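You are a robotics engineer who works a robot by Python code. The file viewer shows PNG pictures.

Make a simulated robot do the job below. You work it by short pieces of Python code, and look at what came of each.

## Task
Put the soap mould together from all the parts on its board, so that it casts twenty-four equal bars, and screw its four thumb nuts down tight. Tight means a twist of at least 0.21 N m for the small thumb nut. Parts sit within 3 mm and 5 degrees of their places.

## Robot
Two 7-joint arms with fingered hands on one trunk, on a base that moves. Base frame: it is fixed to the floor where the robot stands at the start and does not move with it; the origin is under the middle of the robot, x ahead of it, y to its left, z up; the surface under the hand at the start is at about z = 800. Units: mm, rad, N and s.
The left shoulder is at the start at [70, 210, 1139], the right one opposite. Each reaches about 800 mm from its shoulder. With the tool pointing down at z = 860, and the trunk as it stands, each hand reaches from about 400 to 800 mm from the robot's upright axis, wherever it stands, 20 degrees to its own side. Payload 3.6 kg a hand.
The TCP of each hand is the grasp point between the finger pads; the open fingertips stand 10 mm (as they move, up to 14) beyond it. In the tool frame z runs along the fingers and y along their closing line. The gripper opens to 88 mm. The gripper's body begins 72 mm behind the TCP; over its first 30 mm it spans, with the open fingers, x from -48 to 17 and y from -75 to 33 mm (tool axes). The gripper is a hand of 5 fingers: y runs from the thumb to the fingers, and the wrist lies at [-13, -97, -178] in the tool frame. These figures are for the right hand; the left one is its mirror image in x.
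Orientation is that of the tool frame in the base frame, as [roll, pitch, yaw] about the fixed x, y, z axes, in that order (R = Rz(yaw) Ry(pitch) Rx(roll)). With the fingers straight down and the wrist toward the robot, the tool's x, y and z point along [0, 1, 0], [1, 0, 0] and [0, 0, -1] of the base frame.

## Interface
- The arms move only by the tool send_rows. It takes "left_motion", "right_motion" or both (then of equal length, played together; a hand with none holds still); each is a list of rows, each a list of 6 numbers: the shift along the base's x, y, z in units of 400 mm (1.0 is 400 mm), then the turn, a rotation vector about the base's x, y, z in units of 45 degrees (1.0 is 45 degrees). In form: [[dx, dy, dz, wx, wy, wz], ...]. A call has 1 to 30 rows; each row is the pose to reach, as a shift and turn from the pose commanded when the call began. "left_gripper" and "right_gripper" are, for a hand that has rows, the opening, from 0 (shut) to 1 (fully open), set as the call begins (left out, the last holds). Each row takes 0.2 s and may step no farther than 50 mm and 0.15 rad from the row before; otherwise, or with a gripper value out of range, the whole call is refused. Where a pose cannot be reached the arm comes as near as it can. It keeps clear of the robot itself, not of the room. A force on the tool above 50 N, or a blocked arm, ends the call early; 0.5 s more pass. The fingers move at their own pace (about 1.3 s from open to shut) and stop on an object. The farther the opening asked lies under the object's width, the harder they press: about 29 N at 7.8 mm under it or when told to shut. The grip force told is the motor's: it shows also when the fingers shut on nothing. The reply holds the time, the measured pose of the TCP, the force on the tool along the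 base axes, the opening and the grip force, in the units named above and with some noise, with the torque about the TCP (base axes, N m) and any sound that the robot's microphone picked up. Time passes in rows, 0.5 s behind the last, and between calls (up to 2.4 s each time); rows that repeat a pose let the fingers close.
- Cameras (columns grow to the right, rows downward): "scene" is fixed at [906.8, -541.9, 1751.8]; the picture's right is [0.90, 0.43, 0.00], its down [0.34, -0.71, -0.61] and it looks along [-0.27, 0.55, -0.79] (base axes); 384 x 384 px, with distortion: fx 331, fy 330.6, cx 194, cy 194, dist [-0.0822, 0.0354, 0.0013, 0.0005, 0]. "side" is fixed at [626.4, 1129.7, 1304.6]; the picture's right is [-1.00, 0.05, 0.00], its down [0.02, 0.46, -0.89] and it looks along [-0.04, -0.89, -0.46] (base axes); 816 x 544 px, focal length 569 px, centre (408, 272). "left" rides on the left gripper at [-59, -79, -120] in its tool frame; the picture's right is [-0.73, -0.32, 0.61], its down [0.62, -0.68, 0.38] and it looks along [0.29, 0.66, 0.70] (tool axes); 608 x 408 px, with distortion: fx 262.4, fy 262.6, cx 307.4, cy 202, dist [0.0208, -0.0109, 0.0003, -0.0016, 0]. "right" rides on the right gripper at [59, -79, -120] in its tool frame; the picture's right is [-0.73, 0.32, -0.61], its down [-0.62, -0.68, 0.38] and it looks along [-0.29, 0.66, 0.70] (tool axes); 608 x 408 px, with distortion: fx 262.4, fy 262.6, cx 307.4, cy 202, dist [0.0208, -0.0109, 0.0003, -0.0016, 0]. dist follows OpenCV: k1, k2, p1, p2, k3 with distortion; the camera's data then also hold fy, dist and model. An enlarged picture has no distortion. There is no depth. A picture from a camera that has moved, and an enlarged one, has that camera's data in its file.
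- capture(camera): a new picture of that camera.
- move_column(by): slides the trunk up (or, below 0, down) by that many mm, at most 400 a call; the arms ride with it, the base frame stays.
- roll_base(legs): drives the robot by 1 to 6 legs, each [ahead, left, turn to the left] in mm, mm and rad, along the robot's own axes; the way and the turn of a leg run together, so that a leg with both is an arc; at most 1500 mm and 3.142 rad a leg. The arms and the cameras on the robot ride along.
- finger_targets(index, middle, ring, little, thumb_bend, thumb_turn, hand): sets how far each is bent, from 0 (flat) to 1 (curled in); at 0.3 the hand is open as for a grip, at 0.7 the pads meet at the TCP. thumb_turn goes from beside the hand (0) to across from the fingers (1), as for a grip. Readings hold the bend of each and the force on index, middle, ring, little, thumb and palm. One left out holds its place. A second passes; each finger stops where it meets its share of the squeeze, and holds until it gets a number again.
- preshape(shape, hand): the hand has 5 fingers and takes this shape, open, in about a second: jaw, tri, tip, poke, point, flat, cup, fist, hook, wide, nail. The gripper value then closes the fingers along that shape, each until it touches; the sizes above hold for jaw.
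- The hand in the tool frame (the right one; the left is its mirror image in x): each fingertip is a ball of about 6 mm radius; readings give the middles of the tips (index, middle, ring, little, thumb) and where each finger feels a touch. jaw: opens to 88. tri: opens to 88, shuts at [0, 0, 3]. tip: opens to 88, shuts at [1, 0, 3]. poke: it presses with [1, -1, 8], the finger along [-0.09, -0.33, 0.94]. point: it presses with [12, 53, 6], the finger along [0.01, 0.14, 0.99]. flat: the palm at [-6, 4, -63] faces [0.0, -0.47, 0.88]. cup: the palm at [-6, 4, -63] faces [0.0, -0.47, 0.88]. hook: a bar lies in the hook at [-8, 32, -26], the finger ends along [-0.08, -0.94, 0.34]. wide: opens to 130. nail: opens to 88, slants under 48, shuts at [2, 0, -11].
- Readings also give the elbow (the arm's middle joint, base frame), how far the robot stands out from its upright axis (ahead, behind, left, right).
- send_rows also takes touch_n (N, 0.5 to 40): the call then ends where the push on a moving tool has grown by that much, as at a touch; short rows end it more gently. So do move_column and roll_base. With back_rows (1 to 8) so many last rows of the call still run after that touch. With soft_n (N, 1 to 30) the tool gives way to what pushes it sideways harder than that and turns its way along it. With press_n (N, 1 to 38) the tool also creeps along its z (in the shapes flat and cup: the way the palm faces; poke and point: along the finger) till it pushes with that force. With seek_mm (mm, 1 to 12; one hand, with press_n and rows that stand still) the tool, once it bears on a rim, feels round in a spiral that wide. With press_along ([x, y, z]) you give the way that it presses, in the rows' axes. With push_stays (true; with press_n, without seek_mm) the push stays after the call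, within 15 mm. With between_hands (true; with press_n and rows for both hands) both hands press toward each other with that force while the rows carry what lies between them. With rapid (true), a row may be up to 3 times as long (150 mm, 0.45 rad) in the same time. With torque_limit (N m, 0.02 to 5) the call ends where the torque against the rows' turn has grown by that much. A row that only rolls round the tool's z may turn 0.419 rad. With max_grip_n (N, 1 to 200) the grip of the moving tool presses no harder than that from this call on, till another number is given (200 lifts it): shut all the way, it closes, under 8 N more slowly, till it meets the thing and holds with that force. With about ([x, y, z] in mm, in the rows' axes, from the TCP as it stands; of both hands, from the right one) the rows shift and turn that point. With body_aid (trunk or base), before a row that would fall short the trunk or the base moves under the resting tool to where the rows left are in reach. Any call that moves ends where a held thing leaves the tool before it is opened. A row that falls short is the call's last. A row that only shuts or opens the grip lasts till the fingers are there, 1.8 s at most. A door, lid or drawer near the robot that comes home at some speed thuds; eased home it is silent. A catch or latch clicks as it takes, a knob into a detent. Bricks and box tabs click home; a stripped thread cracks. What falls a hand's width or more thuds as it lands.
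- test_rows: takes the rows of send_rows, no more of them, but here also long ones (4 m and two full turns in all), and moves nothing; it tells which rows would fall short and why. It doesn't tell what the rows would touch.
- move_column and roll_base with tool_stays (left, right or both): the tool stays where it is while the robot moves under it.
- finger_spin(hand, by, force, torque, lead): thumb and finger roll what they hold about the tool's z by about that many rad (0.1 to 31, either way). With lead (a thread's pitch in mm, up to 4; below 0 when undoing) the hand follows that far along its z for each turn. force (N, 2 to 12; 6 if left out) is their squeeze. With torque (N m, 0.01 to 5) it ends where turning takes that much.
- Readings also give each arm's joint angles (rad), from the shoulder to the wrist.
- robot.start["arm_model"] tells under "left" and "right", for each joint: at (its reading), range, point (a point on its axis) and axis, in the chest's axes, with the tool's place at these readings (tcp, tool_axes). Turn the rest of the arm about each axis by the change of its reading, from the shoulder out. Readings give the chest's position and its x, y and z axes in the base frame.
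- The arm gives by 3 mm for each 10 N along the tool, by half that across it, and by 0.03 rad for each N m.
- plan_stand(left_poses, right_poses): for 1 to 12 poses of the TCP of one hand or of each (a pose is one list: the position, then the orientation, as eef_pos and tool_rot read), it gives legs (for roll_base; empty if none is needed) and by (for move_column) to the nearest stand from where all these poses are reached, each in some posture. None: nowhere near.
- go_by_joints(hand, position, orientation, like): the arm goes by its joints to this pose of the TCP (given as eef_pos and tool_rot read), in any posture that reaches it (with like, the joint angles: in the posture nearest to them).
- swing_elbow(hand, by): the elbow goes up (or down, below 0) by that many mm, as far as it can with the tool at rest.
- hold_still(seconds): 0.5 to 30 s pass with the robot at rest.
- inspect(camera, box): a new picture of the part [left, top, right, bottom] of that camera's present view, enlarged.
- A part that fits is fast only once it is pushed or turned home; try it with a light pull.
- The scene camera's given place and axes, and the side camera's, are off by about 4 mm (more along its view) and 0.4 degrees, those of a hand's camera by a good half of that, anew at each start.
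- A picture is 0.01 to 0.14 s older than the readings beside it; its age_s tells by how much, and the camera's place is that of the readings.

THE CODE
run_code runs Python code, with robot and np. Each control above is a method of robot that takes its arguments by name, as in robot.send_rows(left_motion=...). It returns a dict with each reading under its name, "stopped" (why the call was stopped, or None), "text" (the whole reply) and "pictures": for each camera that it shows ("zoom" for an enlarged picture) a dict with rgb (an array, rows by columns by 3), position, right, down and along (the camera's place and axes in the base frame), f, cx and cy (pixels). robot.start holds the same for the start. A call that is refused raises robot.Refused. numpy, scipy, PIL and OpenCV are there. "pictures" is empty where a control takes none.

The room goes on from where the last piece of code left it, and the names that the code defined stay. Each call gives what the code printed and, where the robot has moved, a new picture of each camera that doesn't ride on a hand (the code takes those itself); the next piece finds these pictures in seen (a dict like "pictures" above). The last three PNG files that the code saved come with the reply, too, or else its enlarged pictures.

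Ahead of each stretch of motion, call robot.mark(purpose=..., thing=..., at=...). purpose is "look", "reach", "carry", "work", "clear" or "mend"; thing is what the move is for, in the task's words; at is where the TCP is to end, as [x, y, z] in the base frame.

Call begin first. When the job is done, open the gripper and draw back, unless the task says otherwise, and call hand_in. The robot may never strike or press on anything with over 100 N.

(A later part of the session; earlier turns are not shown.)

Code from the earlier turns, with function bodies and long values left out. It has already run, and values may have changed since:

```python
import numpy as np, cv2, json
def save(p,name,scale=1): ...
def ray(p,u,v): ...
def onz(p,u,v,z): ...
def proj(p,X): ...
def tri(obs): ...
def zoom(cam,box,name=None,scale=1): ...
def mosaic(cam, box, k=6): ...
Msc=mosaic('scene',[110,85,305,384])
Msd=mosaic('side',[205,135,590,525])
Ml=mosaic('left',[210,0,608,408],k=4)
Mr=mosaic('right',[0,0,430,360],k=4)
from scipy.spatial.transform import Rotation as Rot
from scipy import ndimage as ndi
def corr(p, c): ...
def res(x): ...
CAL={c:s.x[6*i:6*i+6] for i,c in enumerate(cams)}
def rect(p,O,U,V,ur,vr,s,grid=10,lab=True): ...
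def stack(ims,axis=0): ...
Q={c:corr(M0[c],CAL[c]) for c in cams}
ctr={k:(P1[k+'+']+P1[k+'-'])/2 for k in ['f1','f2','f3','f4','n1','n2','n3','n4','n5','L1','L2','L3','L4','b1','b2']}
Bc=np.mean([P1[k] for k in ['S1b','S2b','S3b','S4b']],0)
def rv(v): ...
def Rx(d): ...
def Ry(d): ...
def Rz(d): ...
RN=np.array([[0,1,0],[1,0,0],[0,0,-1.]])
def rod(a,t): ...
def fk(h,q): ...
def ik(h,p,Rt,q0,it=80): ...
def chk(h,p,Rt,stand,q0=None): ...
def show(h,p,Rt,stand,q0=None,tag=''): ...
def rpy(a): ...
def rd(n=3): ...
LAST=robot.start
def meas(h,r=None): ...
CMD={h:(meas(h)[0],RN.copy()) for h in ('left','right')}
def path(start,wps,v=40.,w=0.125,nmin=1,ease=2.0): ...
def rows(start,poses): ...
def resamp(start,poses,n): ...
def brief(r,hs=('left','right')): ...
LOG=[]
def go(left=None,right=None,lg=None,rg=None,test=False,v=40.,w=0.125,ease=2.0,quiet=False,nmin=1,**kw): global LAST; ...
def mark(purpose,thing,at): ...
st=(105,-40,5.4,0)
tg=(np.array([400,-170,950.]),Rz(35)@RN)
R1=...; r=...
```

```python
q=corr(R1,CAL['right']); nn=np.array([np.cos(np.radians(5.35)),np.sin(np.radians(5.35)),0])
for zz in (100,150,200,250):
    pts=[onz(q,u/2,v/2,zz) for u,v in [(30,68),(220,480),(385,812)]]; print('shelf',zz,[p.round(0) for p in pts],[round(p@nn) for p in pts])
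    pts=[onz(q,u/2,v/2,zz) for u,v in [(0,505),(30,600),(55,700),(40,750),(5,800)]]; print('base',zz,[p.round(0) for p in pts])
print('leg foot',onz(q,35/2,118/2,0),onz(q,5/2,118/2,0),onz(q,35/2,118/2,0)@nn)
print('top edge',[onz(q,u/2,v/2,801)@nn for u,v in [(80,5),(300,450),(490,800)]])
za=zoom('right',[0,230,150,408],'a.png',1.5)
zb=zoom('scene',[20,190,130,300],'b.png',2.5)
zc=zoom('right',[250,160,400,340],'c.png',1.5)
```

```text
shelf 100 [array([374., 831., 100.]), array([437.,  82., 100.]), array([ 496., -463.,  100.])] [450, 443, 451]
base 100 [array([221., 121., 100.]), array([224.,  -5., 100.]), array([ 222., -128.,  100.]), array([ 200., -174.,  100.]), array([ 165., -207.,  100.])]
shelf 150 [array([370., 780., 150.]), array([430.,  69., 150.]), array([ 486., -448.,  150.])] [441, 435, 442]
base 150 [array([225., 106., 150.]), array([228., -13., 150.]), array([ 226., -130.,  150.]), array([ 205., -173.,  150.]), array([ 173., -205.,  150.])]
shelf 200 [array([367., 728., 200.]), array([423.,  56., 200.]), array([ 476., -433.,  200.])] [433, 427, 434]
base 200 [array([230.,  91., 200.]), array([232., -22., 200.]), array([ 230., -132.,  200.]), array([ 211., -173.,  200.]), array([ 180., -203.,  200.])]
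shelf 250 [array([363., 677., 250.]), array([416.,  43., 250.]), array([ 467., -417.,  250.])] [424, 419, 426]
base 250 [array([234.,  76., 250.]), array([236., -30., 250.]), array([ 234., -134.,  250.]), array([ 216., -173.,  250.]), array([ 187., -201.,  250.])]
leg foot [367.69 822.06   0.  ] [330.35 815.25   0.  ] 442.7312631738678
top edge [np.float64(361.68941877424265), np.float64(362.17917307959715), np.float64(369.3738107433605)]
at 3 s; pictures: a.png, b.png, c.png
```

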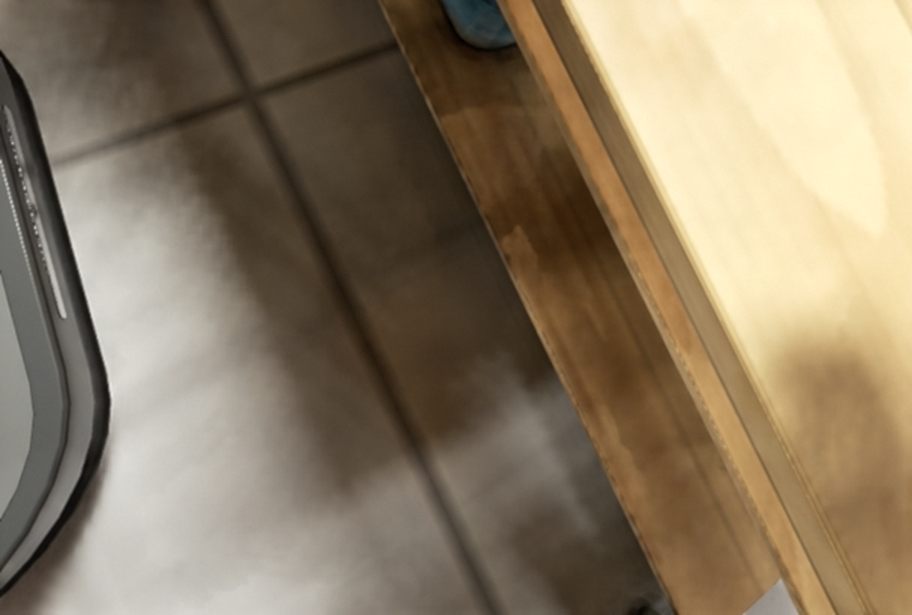

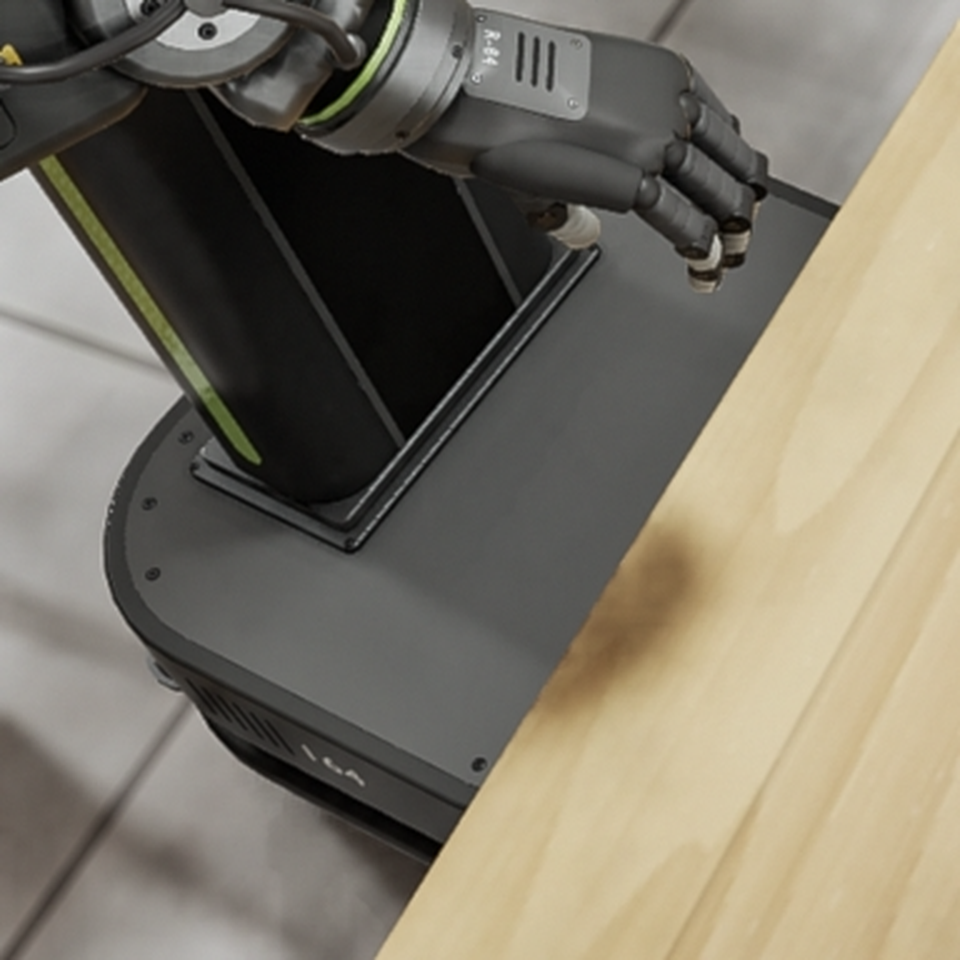

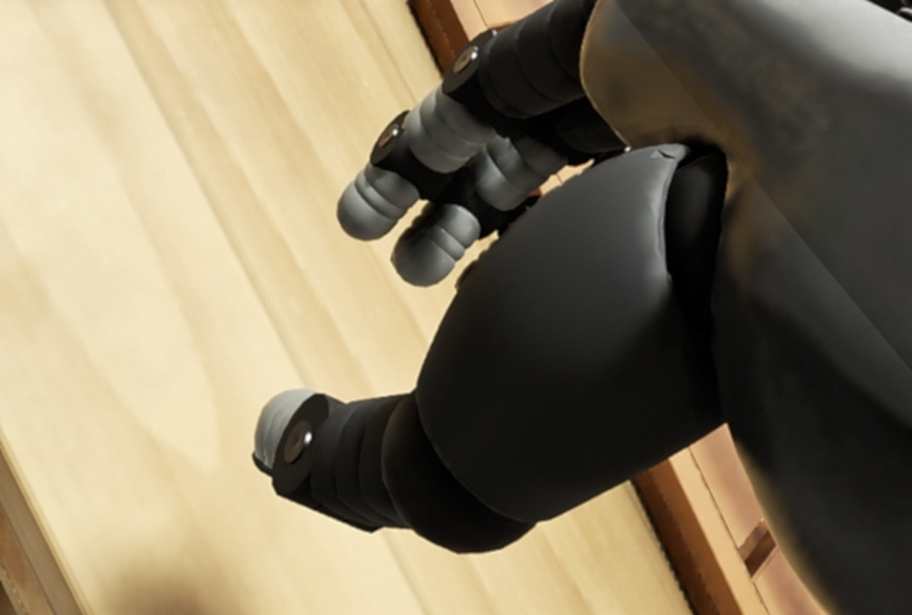

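```python
tt=np.array([-nn[1],nn[0],0])
def W(n,t,z=0): return nn*n+tt*t+np.array([0,0,z])
def stand(n,t,hd=5.35,dz=0): p=W(n,t); return (p[0],p[1],hd,dz)
qd=np.array([1.2,0.9,-1.3,2.0,0.8,-0.9,1.6])
def summ(st,items):
    out=[]
    for tag,h,p,Rt in items:
        q,err,mg,P=chk(h,p,Rt,st,qd); out.append('%s:%s%.2f@%d'%(tag,'X' if err>1 else '',mg.min(),mg.argmin()+1)+('(q4 %.1f)'%q[3] if q[3]<0.8 else ''))
    print(np.round(st),' '.join(out))
T=20
def ph1(st,hn,ht,hz):
    it=[(k,'left',ctr[k]-[0,0,13],Rz(5.6)@Rx(T)@RN) for k in ['f2','f4','n2','n4']]+[(k+'up','left',ctr[k]+[0,0,50],Rz(5.6)@Rx(T)@RN) for k in ['f2','f4']]
    it+=[('hoL','left',W(hn,ht+20,hz),Rz(5.4)@Rx(-90+T)@RN),('hoR','right',W(hn,ht-20,hz),Rz(5.4)@Rx(90-T)@RN)]
    it+=[('g%d'%y,'right',[755,y,868],Ry(-T)@Rz(90)@RN) for y in (-337,-166,5)]
    summ(st,it)
for t in (-100,-150,-200):
    for dz in (0,60,100): ph1(stand(170,t,dz=dz),660,t+60,1060)
def ph2(st,T2=0):
    it=[(k,'left',ctr[k]+[0,16,-12],Rz(5.6)@Rx(T2)@RN) for k in ['L1','L4']]+[('p%d'%x,'left',[x,-150,868],Rx(T2)@RN) for x in (658,852)]
    it+=[(k,'left',ctr[k]+[0,0,-12],Rz(5.6)@Rx(T)@RN) for k in ['f1','n1','n5']]+[('d%d'%y,'left',[755,y,868],Ry(-T)@Rz(-90)@RN) for y in (-291,-41)]
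    it+=[('b2','left',ctr['b2']+[0,0,-3],Rz(5.6)@Rx(T2)@RN),('pb','left',[852,-166,920],Rx(T2)@RN)]
    summ(st,it)
for t in (-150,-200):
    for dz in (-40,0,60): ph2(stand(170,t,dz=dz))
for hd,n in ((-25,125),(-45,120)):
  for t in (-50,-100):
    for dz in (0,60): ph2(stand(n,t,hd,dz=dz))
```

```text
[179. -84.   5.   0.] f2:0.08@6 f4:0.16@6 n2:0.65@4 n4:0.81@4 f2up:0.00@6 f4up:0.10@6 hoL:0.33@4 hoR:0.36@4 g-337:0.54@6 g-166:0.72@6 g5:0.75@6
[179. -84.   5.  60.] f2:0.15@6 f4:0.22@6 n2:0.74@4 n4:0.90@4 f2up:0.08@6 f4up:0.16@6 hoL:0.38@4 hoR:0.40@4 g-337:0.61@6 g-166:0.81@6 g5:0.73@2
[179. -84.   5. 100.] f2:0.19@6 f4:0.26@6 n2:0.83@4 n4:0.99@4 f2up:0.12@6 f4up:0.20@6 hoL:0.43@4 hoR:0.46@4 g-337:0.64@6 g-166:0.86@6 g5:0.70@2
[ 183. -133.    5.    0.] f2:0.15@4 f4:0.27@6 n2:0.72@2 n4:0.90@2 f2up:0.08@4 f4up:0.17@6 hoL:0.33@4 hoR:0.36@4 g-337:0.62@6 g-166:0.75@6 g5:0.62@2
[ 183. -133.    5.   60.] f2:0.25@4 f4:0.35@6 n2:0.82@2 n4:0.99@2 f2up:0.14@4 f4up:0.26@6 hoL:0.38@4 hoR:0.40@4 g-337:0.70@6 g-166:0.83@6 g5:0.59@2
[ 183. -133.    5.  100.] f2:0.35@4 f4:0.40@6 n2:0.91@2 n4:1.07@2 f2up:0.21@4 f4up:0.32@6 hoL:0.43@4 hoR:0.46@4 g-337:0.74@6 g-166:0.89@6 g5:0.55@2
[ 188. -183.    5.    0.] f2:0.24@4 f4:0.40@6 n2:0.78@2 n4:0.93@6 f2up:0.18@4 f4up:0.28@6 hoL:0.33@4 hoR:0.36@4 g-337:0.68@6 g-166:0.76@6 g5:0.47@2
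[ 188. -183.    5.   60.] f2:0.34@4 f4:0.49@6 n2:0.88@2 n4:1.06@2 f2up:0.24@4 f4up:0.40@6 hoL:0.38@4 hoR:0.40@4 g-337:0.76@6 g-166:0.83@6 g5:0.43@2
[ 188. -183.    5.  100.] f2:0.43@4 f4:0.54@6 n2:0.60@5 n4:0.94@5 f2up:0.30@4 f4up:0.46@6 hoL:0.43@4 hoR:0.46@4 g-337:0.81@6 g-166:0.87@3 g5:0.39@2
[ 183. -133.    5.  -40.] L1:0.68@6 L4:0.61@6 p658:0.33@6 p852:0.32@2 f1:0.01@4 n1:0.59@2 n5:0.79@6 d-291:0.28@2 d-41:0.64@6 b2:X0.00@4(q4 0.0) pb:0.26@2
[ 183. -133.    5.    0.] L1:0.79@6 L4:0.68@6 p658:0.30@6 p852:0.30@2(q4 0.8) f1:0.07@4 n1:0.65@2 n5:0.90@6 d-291:0.26@2 d-41:0.68@6 b2:X0.12@4(q4 0.2) pb:0.26@2(q4 0.8)
[ 183. -133.    5.   60.] L1:0.93@6 L4:0.74@4(q4 0.8) p658:0.26@6 p852:0.23@2(q4 0.6) f1:0.19@4 n1:0.77@2 n5:1.05@6 d-291:0.21@2 d-41:0.74@6 b2:X0.11@4(q4 0.1) pb:0.23@2(q4 0.7)
[ 188. -183.    5.  -40.] L1:0.66@6 L4:0.54@6(q4 0.7) p658:0.33@6 p852:0.44@6 f1:0.11@4 n1:0.65@2 n5:0.79@6 d-291:0.45@2 d-41:0.61@6 b2:X0.30@4(q4 0.3) pb:0.41@6
[ 188. -183.    5.    0.] L1:0.76@6 L4:0.51@4(q4 0.5) p658:0.30@6 p852:0.46@6 f1:0.17@4 n1:0.71@2 n5:0.90@6 d-291:0.44@2 d-41:0.65@6 b2:X0.30@4(q4 0.3) pb:0.43@6
[ 188. -183.    5.   60.] L1:0.88@6 L4:X0.07@4(q4 0.1) p658:0.26@6 p852:0.43@2 f1:0.28@4 n1:0.79@5 n5:0.95@4 d-291:0.40@2 d-41:0.71@6 b2:X0.30@4(q4 0.3) pb:0.42@2
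[129. -38. -25.   0.] L1:0.49@2 L4:0.77@2 p658:0.21@6 p852:0.40@6 f1:X0.00@4 n1:0.10@2 n5:0.42@2 d-291:0.73@2 d-41:0.76@6 b2:0.90@6 pb:0.36@6
[129. -38. -25.  60.] L1:0.63@2 L4:0.89@2 p658:0.20@6 p852:0.45@6 f1:0.01@4 n1:0.22@2 n5:0.54@2 d-291:0.68@2 d-41:0.87@6 b2:0.74@4(q4 0.8) pb:0.40@6
[134. -88. -25.   0.] L1:0.49@2 L4:0.79@5 p658:0.17@6 p852:0.40@6 f1:X0.00@4 n1:0.14@2 n5:0.49@2 d-291:0.74@6 d-41:0.75@6 b2:0.64@4(q4 0.7) pb:0.36@6
[134. -88. -25.  60.] L1:0.67@2 L4:0.43@5 p658:0.16@6 p852:0.45@6 f1:0.09@4 n1:0.19@2 n5:0.47@3 d-291:0.83@6 d-41:0.87@4 b2:0.16@4(q4 0.2) pb:0.41@6
[124. -39. -45.   0.] L1:0.26@2 L4:0.58@2 p658:0.02@6 p852:0.32@6 f1:X0.00@4 n1:X0.00@2 n5:0.13@2 d-291:0.73@6 d-41:0.62@4 b2:0.82@2 pb:0.27@6
[124. -39. -45.  60.] L1:0.27@2 L4:0.53@3 p658:0.05@6 p852:0.39@6 f1:0.05@4 n1:X0.00@2 n5:0.16@2 d-291:0.83@6 d-41:0.71@4 b2:0.65@4(q4 0.7) pb:0.33@6
[129. -88. -45.   0.] L1:0.35@3 L4:0.59@3 p658:X0.00@6 p852:0.31@6 f1:0.05@4 n1:0.03@3 n5:0.21@3 d-291:0.74@6 d-41:0.61@4 b2:0.41@4(q4 0.4) pb:0.24@6
[129. -88. -45.  60.] L1:0.22@3 L4:0.66@6 p658:0.02@6 p852:0.39@6 f1:0.17@4 n1:X0.00@2 n5:0.16@3 d-291:0.85@6 d-41:0.70@4 b2:X0.02@4(q4 0.1) pb:0.32@6
at 3 s; pictures: none, as the robot has not moved
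```

```python
DIM=dict(Lc=236.4,Ll=386.0,H=55.0,G=12.0,tn=4.0,tk=12.0,sd=28.0,c1=30.8,c2=96.5,p1=83.4,p2=170.9,cl=0.8,ch=2.0,Lb=451.,Wb=20.,Hb=12.,sy=211.3,BW=134.5,BL=231.5,GL=119.3,SH=78.)
KIND={'f1':'div','f3':'div','n1':'div','n5':'div','f2':'end','n4':'end','f4':'cross','n2':'cross','n3':'cross','L1':'lthin','L4':'lthin','L2':'lthick','L3':'lthick','b1':'bar','b2':'bar'}
def geom(kind,D=None):
    # part frame: x length, y thickness, z up as it stands on the board; origin at the middle of the top edge
    D=D or DIM; wn,wk=D['tn']+D['cl'],D['tk']+D['cl']; sd=D['sd']; ch=D['ch']
    if kind=='bar': Lx,t,H,bot,top=D['Lb'],D['Wb'],D['Hb'],[],[]
    elif kind in('div','cross','end'):
        Lx=D['Lc']; t=D['tk'] if kind=='end' else D['tn']; H=D['H']+(0 if kind=='div' else D['G'])
        bot=[(-D['c2'],wk),(-D['c1'],wn),(D['c1'],wn),(D['c2'],wk)]; top=[]
    else:
        Lx=D['Ll']; t=D['tk'] if kind=='lthick' else D['tn']; H=D['H']; p=D['p1']
        bot=[(-D['p2'],wk),(-p,wn),(0,wn),(p,wn),(D['p2'],wk)]; top=[(-1.5*p,wn),(-.5*p,wn),(.5*p,wn),(1.5*p,wn)]
    cuts=sorted([(c-w/2,c+w/2,-H+sd,0) for c,w in bot]+[(c-w/2,c+w/2,-H,-sd) for c,w in top]); boxes=[]; x=-Lx/2
    for a,b,z0,z1 in cuts: boxes+=[(x,a,-t/2,t/2,-H,0),(a,b,-t/2,t/2,z0,z1)]; x=b
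    boxes.append((x,Lx/2,-t/2,t/2,-H,0))
    E=[]; e2=[]
    for sl,z0,sg in ((bot,-H,1),(top,0,-1)):
        x=-Lx/2
        for c,w in sl:
            e2+=[((x,z0),(c-w/2-ch,z0)),((c-w/2,z0+sg*ch),(c-w/2,z0+sg*sd)),((c-w/2,z0+sg*sd),(c+w/2,z0+sg*sd)),((c+w/2,z0+sg*ch),(c+w/2,z0+sg*sd))]; x=c+w/2+ch
        e2.append(((x,z0),(Lx/2,z0)))
    e2+=[((s*Lx/2,-H),(s*Lx/2,0)) for s in (-1,1)]
    for (a,b) in e2:
        for y in (-t/2,t/2): E.append([[a[0],y,a[1]],[b[0],y,b[1]]])
    for s in (-1,1):
        for z in (0,-H): E.append([[s*Lx/2,-t/2,z],[s*Lx/2,t/2,z]])
    return dict(E=np.array(E,float),B=np.array(boxes,float),L=Lx,t=t,H=H)
def geom_base(D=None):
    D=D or DIM; w,l=D['BW'],D['BL']
    E=[[[-w,-l,0],[-w,l,0]],[[w,-l,0],[w,l,0]],[[-w,-l,0],[w,-l,0]],[[-w,l,0],[w,l,0]]]
    B=[(-w,w,-l,l,-24,0)]
    return dict(E=np.array(E,float),B=np.array(B,float),cyl=[(sx*D['c2'],sy*D['sy'],4.0,2,D['SH']-3) for sx in (-1,1) for sy in (-1,1)])
def samples(g,step=3.0,campos=None):
    ie=[];s=[]
    for i,(a,b) in enumerate(g['E']):
        Ln=np.linalg.norm(b-a); m=min(1.0,Ln*0.3); n=max(2,int(Ln/(step if Ln>60 else step*0.6)))
        ie+=[i]*n; s+=list(np.linspace(m/Ln,1-m/Ln,n))
    return np.array(ie),np.array(s)
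def edges_of(g,Rm,t,campos):
    E=g['E']
    if 'cyl' in g:
        c=Rm.T@(campos-t); ex_=[]
        for x,y,r,z0,z1 in g['cyl']:
            d=np.array([x-c[0],y-c[1]]); d/=np.linalg.norm(d); pp=np.array([-d[1],d[0]])*r
            for sg in (-1,1): ex_.append([[x+sg*pp[0],y+sg*pp[1],z0],[x+sg*pp[0],y+sg*pp[1],z1-25]])
        E=np.concatenate([E,np.array(ex_)])
    return E
def occluded(X,cam,objs,caps=()):
    occ=np.zeros(len(X),bool)
    for g,Rm,t in objs:
        o=(X-t)@Rm; c=(cam-t)@Rm; d=c-o; Ln=np.linalg.norm(d,axis=1)[:,None]; d=d/Ln; d=np.where(np.abs(d)<1e-9,1e-9,d)
        Bs=list(g['B'])+[(x-r*.7,x+r*.7,y-r*.7,y+r*.7,0,z1+3) for x,y,r,z0,z1 in g.get('cyl',[])]
        for b in Bs:
            lo=np.array(b[0::2])+[0.0,0.03,0.03]; hi=np.array(b[1::2])-[0.0,0.03,0.03]
            t1=(lo-o)/d; t2=(hi-o)/d; tn=np.minimum(t1,t2).max(1); tf=np.maximum(t1,t2).min(1)
            occ|=(tf>np.maximum(tn,0)+0.15)&(tn<Ln[:,0])
    for a,b,r in caps:
        d=cam-X; Ln=np.linalg.norm(d,axis=1); d=d/Ln[:,None]
        for s in np.linspace(0,1,max(2,int(np.linalg.norm(b-a)/r*1.5)+1)):
            c=a+(b-a)*s; u=np.clip(((c-X)*d).sum(1),0,Ln); occ|=np.linalg.norm(X+d*u[:,None]-c,axis=1)<r
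    return occ
def hand_caps(h,r=None,arm=True):
    r=r or LAST; p,Rm=meas(h,r); s=1 if h=='right' else -1; T=lambda v:p+Rm@(np.array(v,float)*[s,1,1]); tips=np.array(r[h+'_fingertips']); C=[]
    for i,xk in enumerate((12,-6,-22,-38)):
        tp=tips[i]*[s,1,1]; mid=[(tp[0]+xk)/2,max(tp[1]+6,36),-38]; C+=[(T(tp),T(mid),10.),(T(mid),T([xk,15,-75]),12.)]
    tp=tips[4]*[s,1,1]; C+=[(T(tp),T([3,min(tp[1]+8,-32),-32]),11.),(T([3,min(tp[1]+8,-32),-32]),T([3,-32,-85]),17.)]
    C+=[(T([0,8,-80]),T([0,-45,-115]),22.),(T([-30,5,-80]),T([-25,-45,-115]),22.),(T([-13,-55,-125]),T([-13,-97,-178]),42.)]
    if arm: C+=[(T([-13,-97,-178]),np.array(r[h+'_elbow'],float),50.),(T([59,-79,-120]),T([59,-85,-128]),24.)]
    return C
def prep(p,sg=1.0):
    key='g%.1f'%sg
    if key not in p:
        a=p['rgb'].astype(np.float32); p[key]=(np.stack([ndi.gaussian_filter(a[...,c],sg,order=(0,1)) for c in range(3)],-1),np.stack([ndi.gaussian_filter(a[...,c],sg,order=(1,0)) for c in range(3)],-1))
    return p[key]
def gmag(p,uv,nrm,sg=1.0):
    gx,gy=prep(p,sg); sh=uv.shape[:-1]; m=(uv.reshape(-1,2)-0.5).astype(np.float32); N=len(m); pad=(-N)%1000; m=np.pad(m,((0,pad),(0,0))).reshape(-1,1000,2)
    ax=cv2.remap(gx,m[...,0],m[...,1],cv2.INTER_LINEAR).reshape(-1,3)[:N].reshape(sh+(3,)); ay=cv2.remap(gy,m[...,0],m[...,1],cv2.INTER_LINEAR).reshape(-1,3)[:N].reshape(sh+(3,))
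    a=np.linalg.norm(ax*nrm[...,0:1]+ay*nrm[...,1:2],axis=-1)/1.732; b=np.linalg.norm(-ax*nrm[...,1:2]+ay*nrm[...,0:1],axis=-1)/1.732
    return np.maximum(a-0.7*b,0)
def visible_samples(p,g,Rm,t,objs,caps,step=3.0):
    E=edges_of(g,Rm,t,p['position']); ie,s=samples({'E':E},step)
    Xl=E[ie,0]+(E[ie,1]-E[ie,0])*s[:,None]; X=Xl@Rm.T+t; Dd=(E[ie,1]-E[ie,0])@Rm.T; Dd/=np.linalg.norm(Dd,axis=1)[:,None]
    ok=((X-p['position'])@p['along'])>20; uv=proj(p,X); tg=proj(p,X+Dd*0.5)-uv; tl=np.linalg.norm(tg,axis=1); tg/=tl[:,None]+1e-9
    H,W_=p['rgb'].shape[:2]; ok&=(uv[:,0]>12)&(uv[:,0]<W_-12)&(uv[:,1]>12)&(uv[:,1]<H-12)
    ok[ok]&=~occluded(X[ok],p['position'],objs,caps)
    return ie[ok],s[ok],Xl[ok],uv[ok],np.stack([-tg[ok,1],tg[ok,0]],1)
def find(p,uv,nrm,rng,thr=2.5,sg=1.0):
    ds=np.arange(-rng-1,rng+1.01,0.25); G=gmag(p,uv[:,None]+ds[None,:,None]*nrm[:,None],np.repeat(nrm[:,None],len(ds),1),sg)
    pk=np.zeros_like(G,bool); pk[:,1:-1]=(G[:,1:-1]>G[:,:-2])&(G[:,1:-1]>=G[:,2:])
    sc=np.where(pk&(G>thr),np.sqrt(G)*np.exp(-0.5*(ds/(0.6*rng))**2),0); j=sc.argmax(1); ii=np.arange(len(uv)); ok=sc[ii,j]>0; j=np.clip(j,4,len(ds)-5)
    a,b,c=G[ii,j-3],G[ii,j],G[ii,j+3]; off=np.clip(0.5*(a-c)/(a-2*b+c-1e-9),-1,1)*0.75
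    return uv+(ds[j]+off)[:,None]*nrm,ok,G[ii,j]
def overlay(p,items,box=None,scale=1.0,objs=None,caps=()):
    im=p['rgb']; H,W_=im.shape[:2]; l,t_,r_,b=[int(x) for x in (box or (0,0,W_,H))]; l=max(l,0);t_=max(t_,0)
    im=cv2.resize(np.ascontiguousarray(im[t_:b,l:r_]),None,fx=scale,fy=scale,interpolation=cv2.INTER_CUBIC)
    for g,Rm,t in items:
        _,_,_,uv,_=visible_samples(p,g,Rm,t,objs or items,caps,step=4)
        for u,v in uv: cv2.circle(im,(int(((u-l)*scale-.5)*16),int(((v-t_)*scale-.5)*16)),14,(255,0,60),-1,cv2.LINE_AA,4)
    return im
POSE={k:(Rz(95.6),ctr[k].copy()) for k in KIND}; BASE=(Rz(0.13),Bc+[0,0.5,0])
objs=[(geom(KIND[k]),)+POSE[k] for k in KIND]+[(geom_base(),)+BASE]
Mr1=mosaic('right',[130,0,480,408],k=4)
save(overlay(Q['left'],objs,(250,380,1350,1350),1.1,caps=hand_caps('left',robot.start,False)),'a.png')
save(overlay(corr(Mr1,CAL['right']),objs,(0,0,1300,800),1.0,caps=hand_caps('right',None,False)),'b.png')
save(overlay(Q['side'],objs,(50,550,2200,2200),0.6),'c.png')
```

```text
at 3 s; pictures: a.png, b.png, c.png
```

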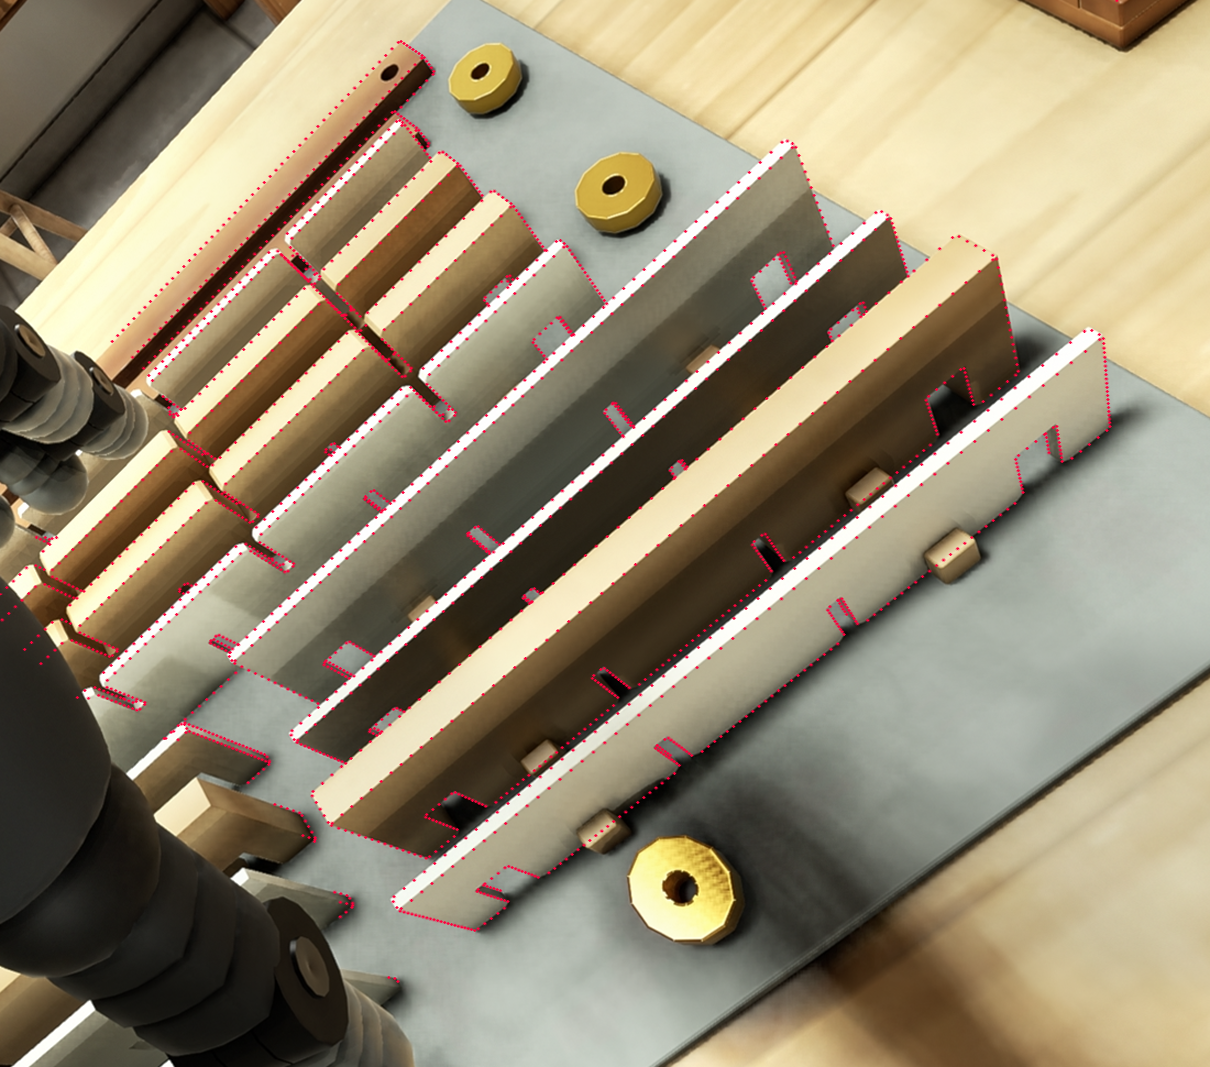

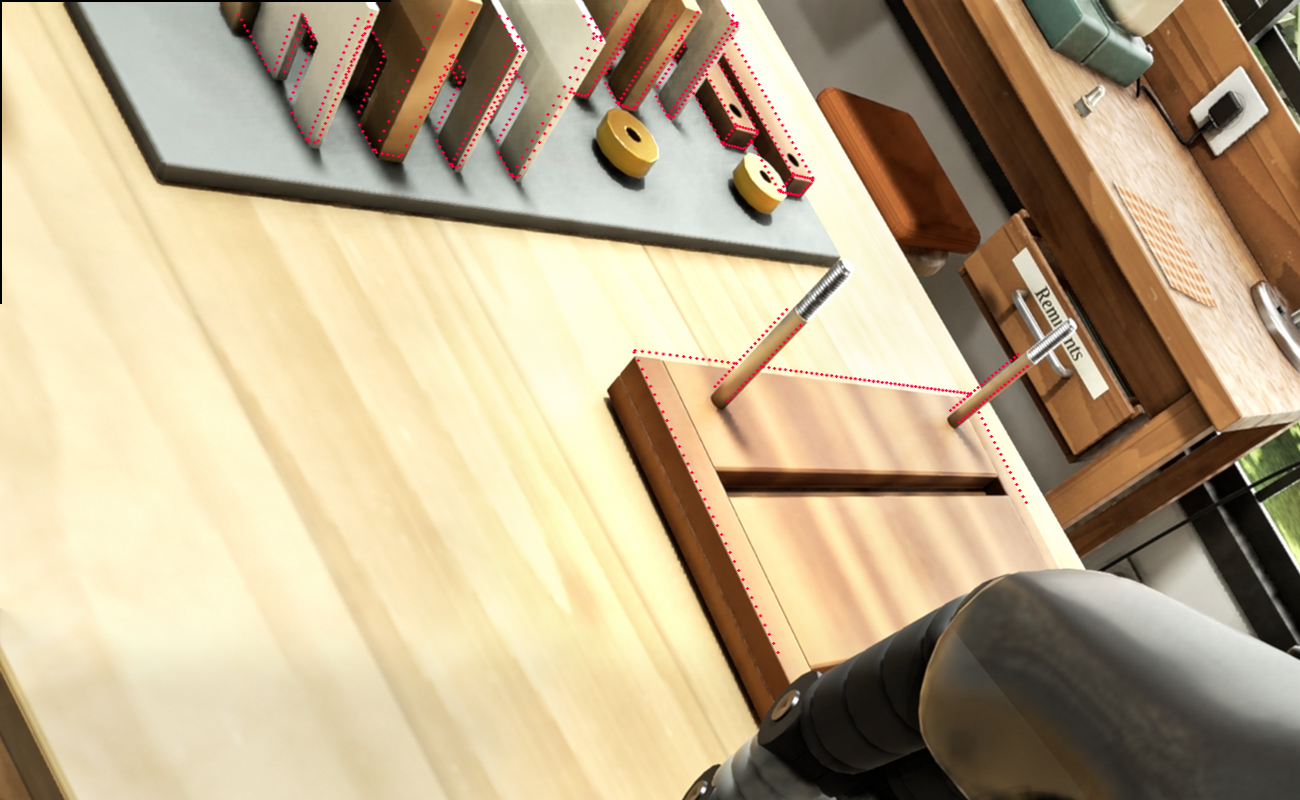

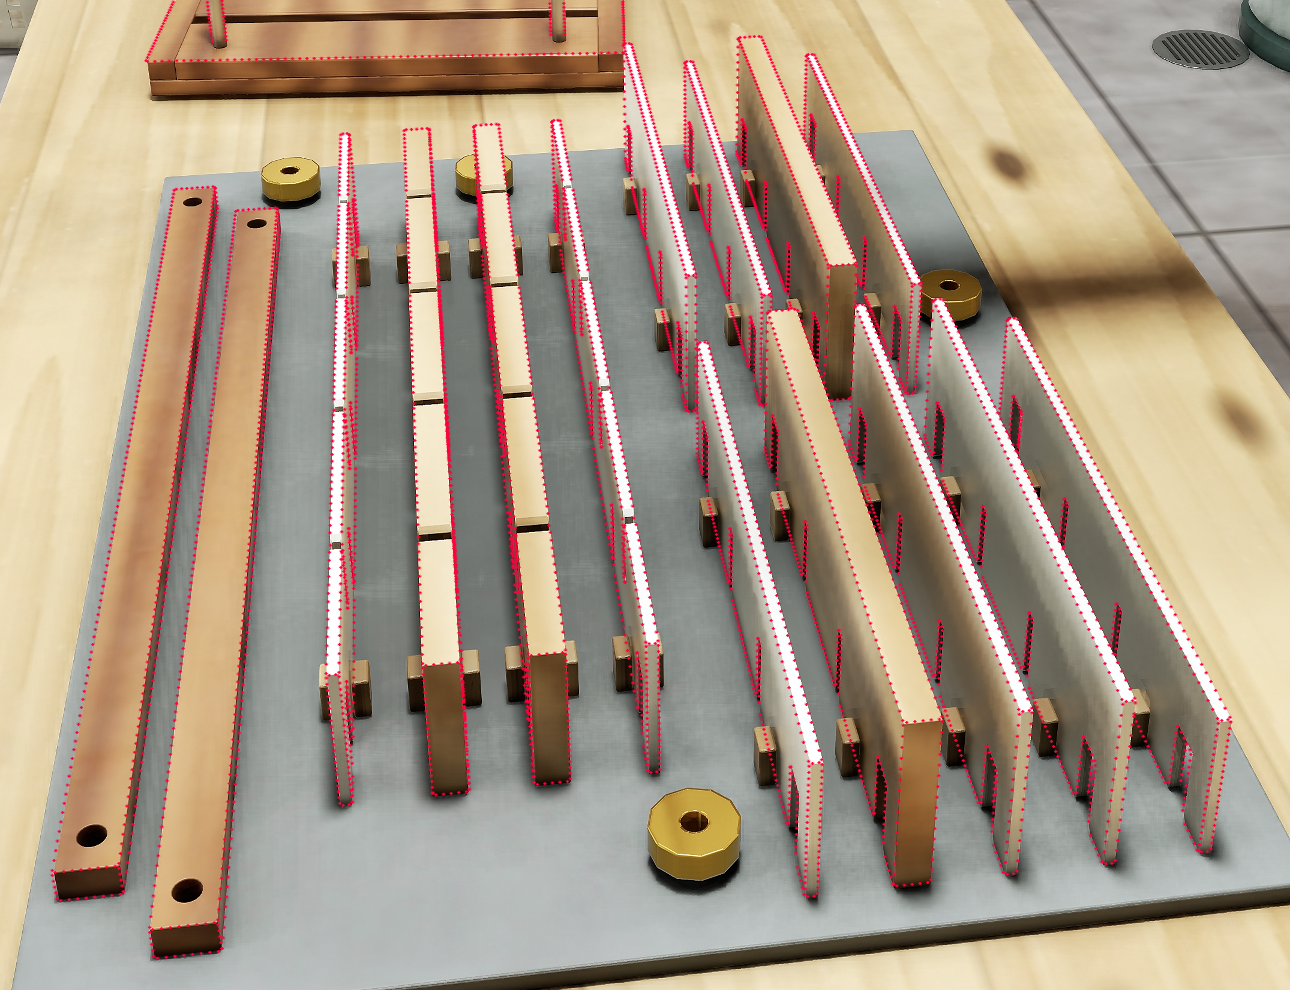

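```python
VIEWS=[dict(p=Msc,cam='scene',caps=hand_caps('right',robot.start)+hand_caps('left',robot.start)),dict(p=Msd,cam='side',caps=[]),
 dict(p=Ml,cam='left',caps=hand_caps('left',robot.start,False)),dict(p=Mr,cam='right',caps=hand_caps('right',robot.start,False)),dict(p=Mr1,cam='right',caps=hand_caps('right',None,False))]
def after(r,hs=('left','right')):
    global LAST
    LAST=r; LOG.append(r)
    for h in hs: CMD[h]=meas(h)
    brief(r,hs); print('base',r['robot x, y, heading'],'chest',r['chest position'])
tgt=W(168,-150)[:2]-np.array(LAST['robot x, y, heading'][:2]); th=np.radians(5.35)
leg=(Rz(-5.35/2)[:2,:2]@tgt); print(leg)
mark('reach','cross wall',[617,233,1076])
after(robot.roll_base(legs=[[float(leg[0]),float(leg[1]),float(th)]]))
if not LAST['stopped']: after(robot.move_column(by=45))
L2v=mosaic('left',[210,0,608,408],k=4); R2v=mosaic('right',[0,0,430,408],k=4)
save(overlay(corr(L2v,CAL['left']),objs,None,0.7,caps=hand_caps('left',None,False)),'a.png')
save(overlay(corr(R2v,CAL['right']),objs,None,0.7,caps=hand_caps('right',None,False)),'b.png')
```

```text
[ 173.34 -143.53]
t=5.2 stopped=None
   left [ 613.8  231.1 1073.6] dev [0. 0. 0.] [0. 0. 0.] F [ 0.6 -0.3 -0.1] M [0.   0.02 0.  ] w 87.8 grip 0.1 [0.  0.  0.1 0.1 0.1 0. ] q [-0.14  2.    0.3   2.13  1.57 -0.97  0.79]
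   right [ 594.3 -267.5  949.7] dev [0. 0. 0.] [0. 0. 0.] F [ 0.4 -0.8  0.1] M [-0.05 -0.01  0.  ] w 31.4 grip 0.0 [0.  0.1 0.1 0.  0.1 0. ] q [ 1.6   1.27 -1.66  2.45  1.14 -1.    0.69]
base [181.4, -136.7, 0.092] chest [182.2, -135.6, 1140.2]
t=6.5 stopped=None
   left [ 613.8  232.9 1119.2] dev [0. 0. 0.] [0. 0. 0.] F [ 0.1 -0.5  0.4] M [0.03 0.   0.03] w 87.8 grip 0.1 [0.  0.  0.  0.  0.1 0. ] q [-0.14  2.    0.3   2.13  1.57 -0.97  0.79]
   right [ 596.1 -268.2  994.9] dev [0. 0. 0.] [0. 0. 0.] F [-0.4 -0.4 -0.7] M [-0.02  0.03  0.  ] w 31.4 grip 0.1 [0.  0.  0.  0.  0.  0.1] q [ 1.6   1.27 -1.64  2.45  1.15 -1.    0.69]
base [181.4, -136.7, 0.092] chest [183.2, -136.8, 1183.8]
at 6 s; pictures: scene, side, a.png, b.png
```

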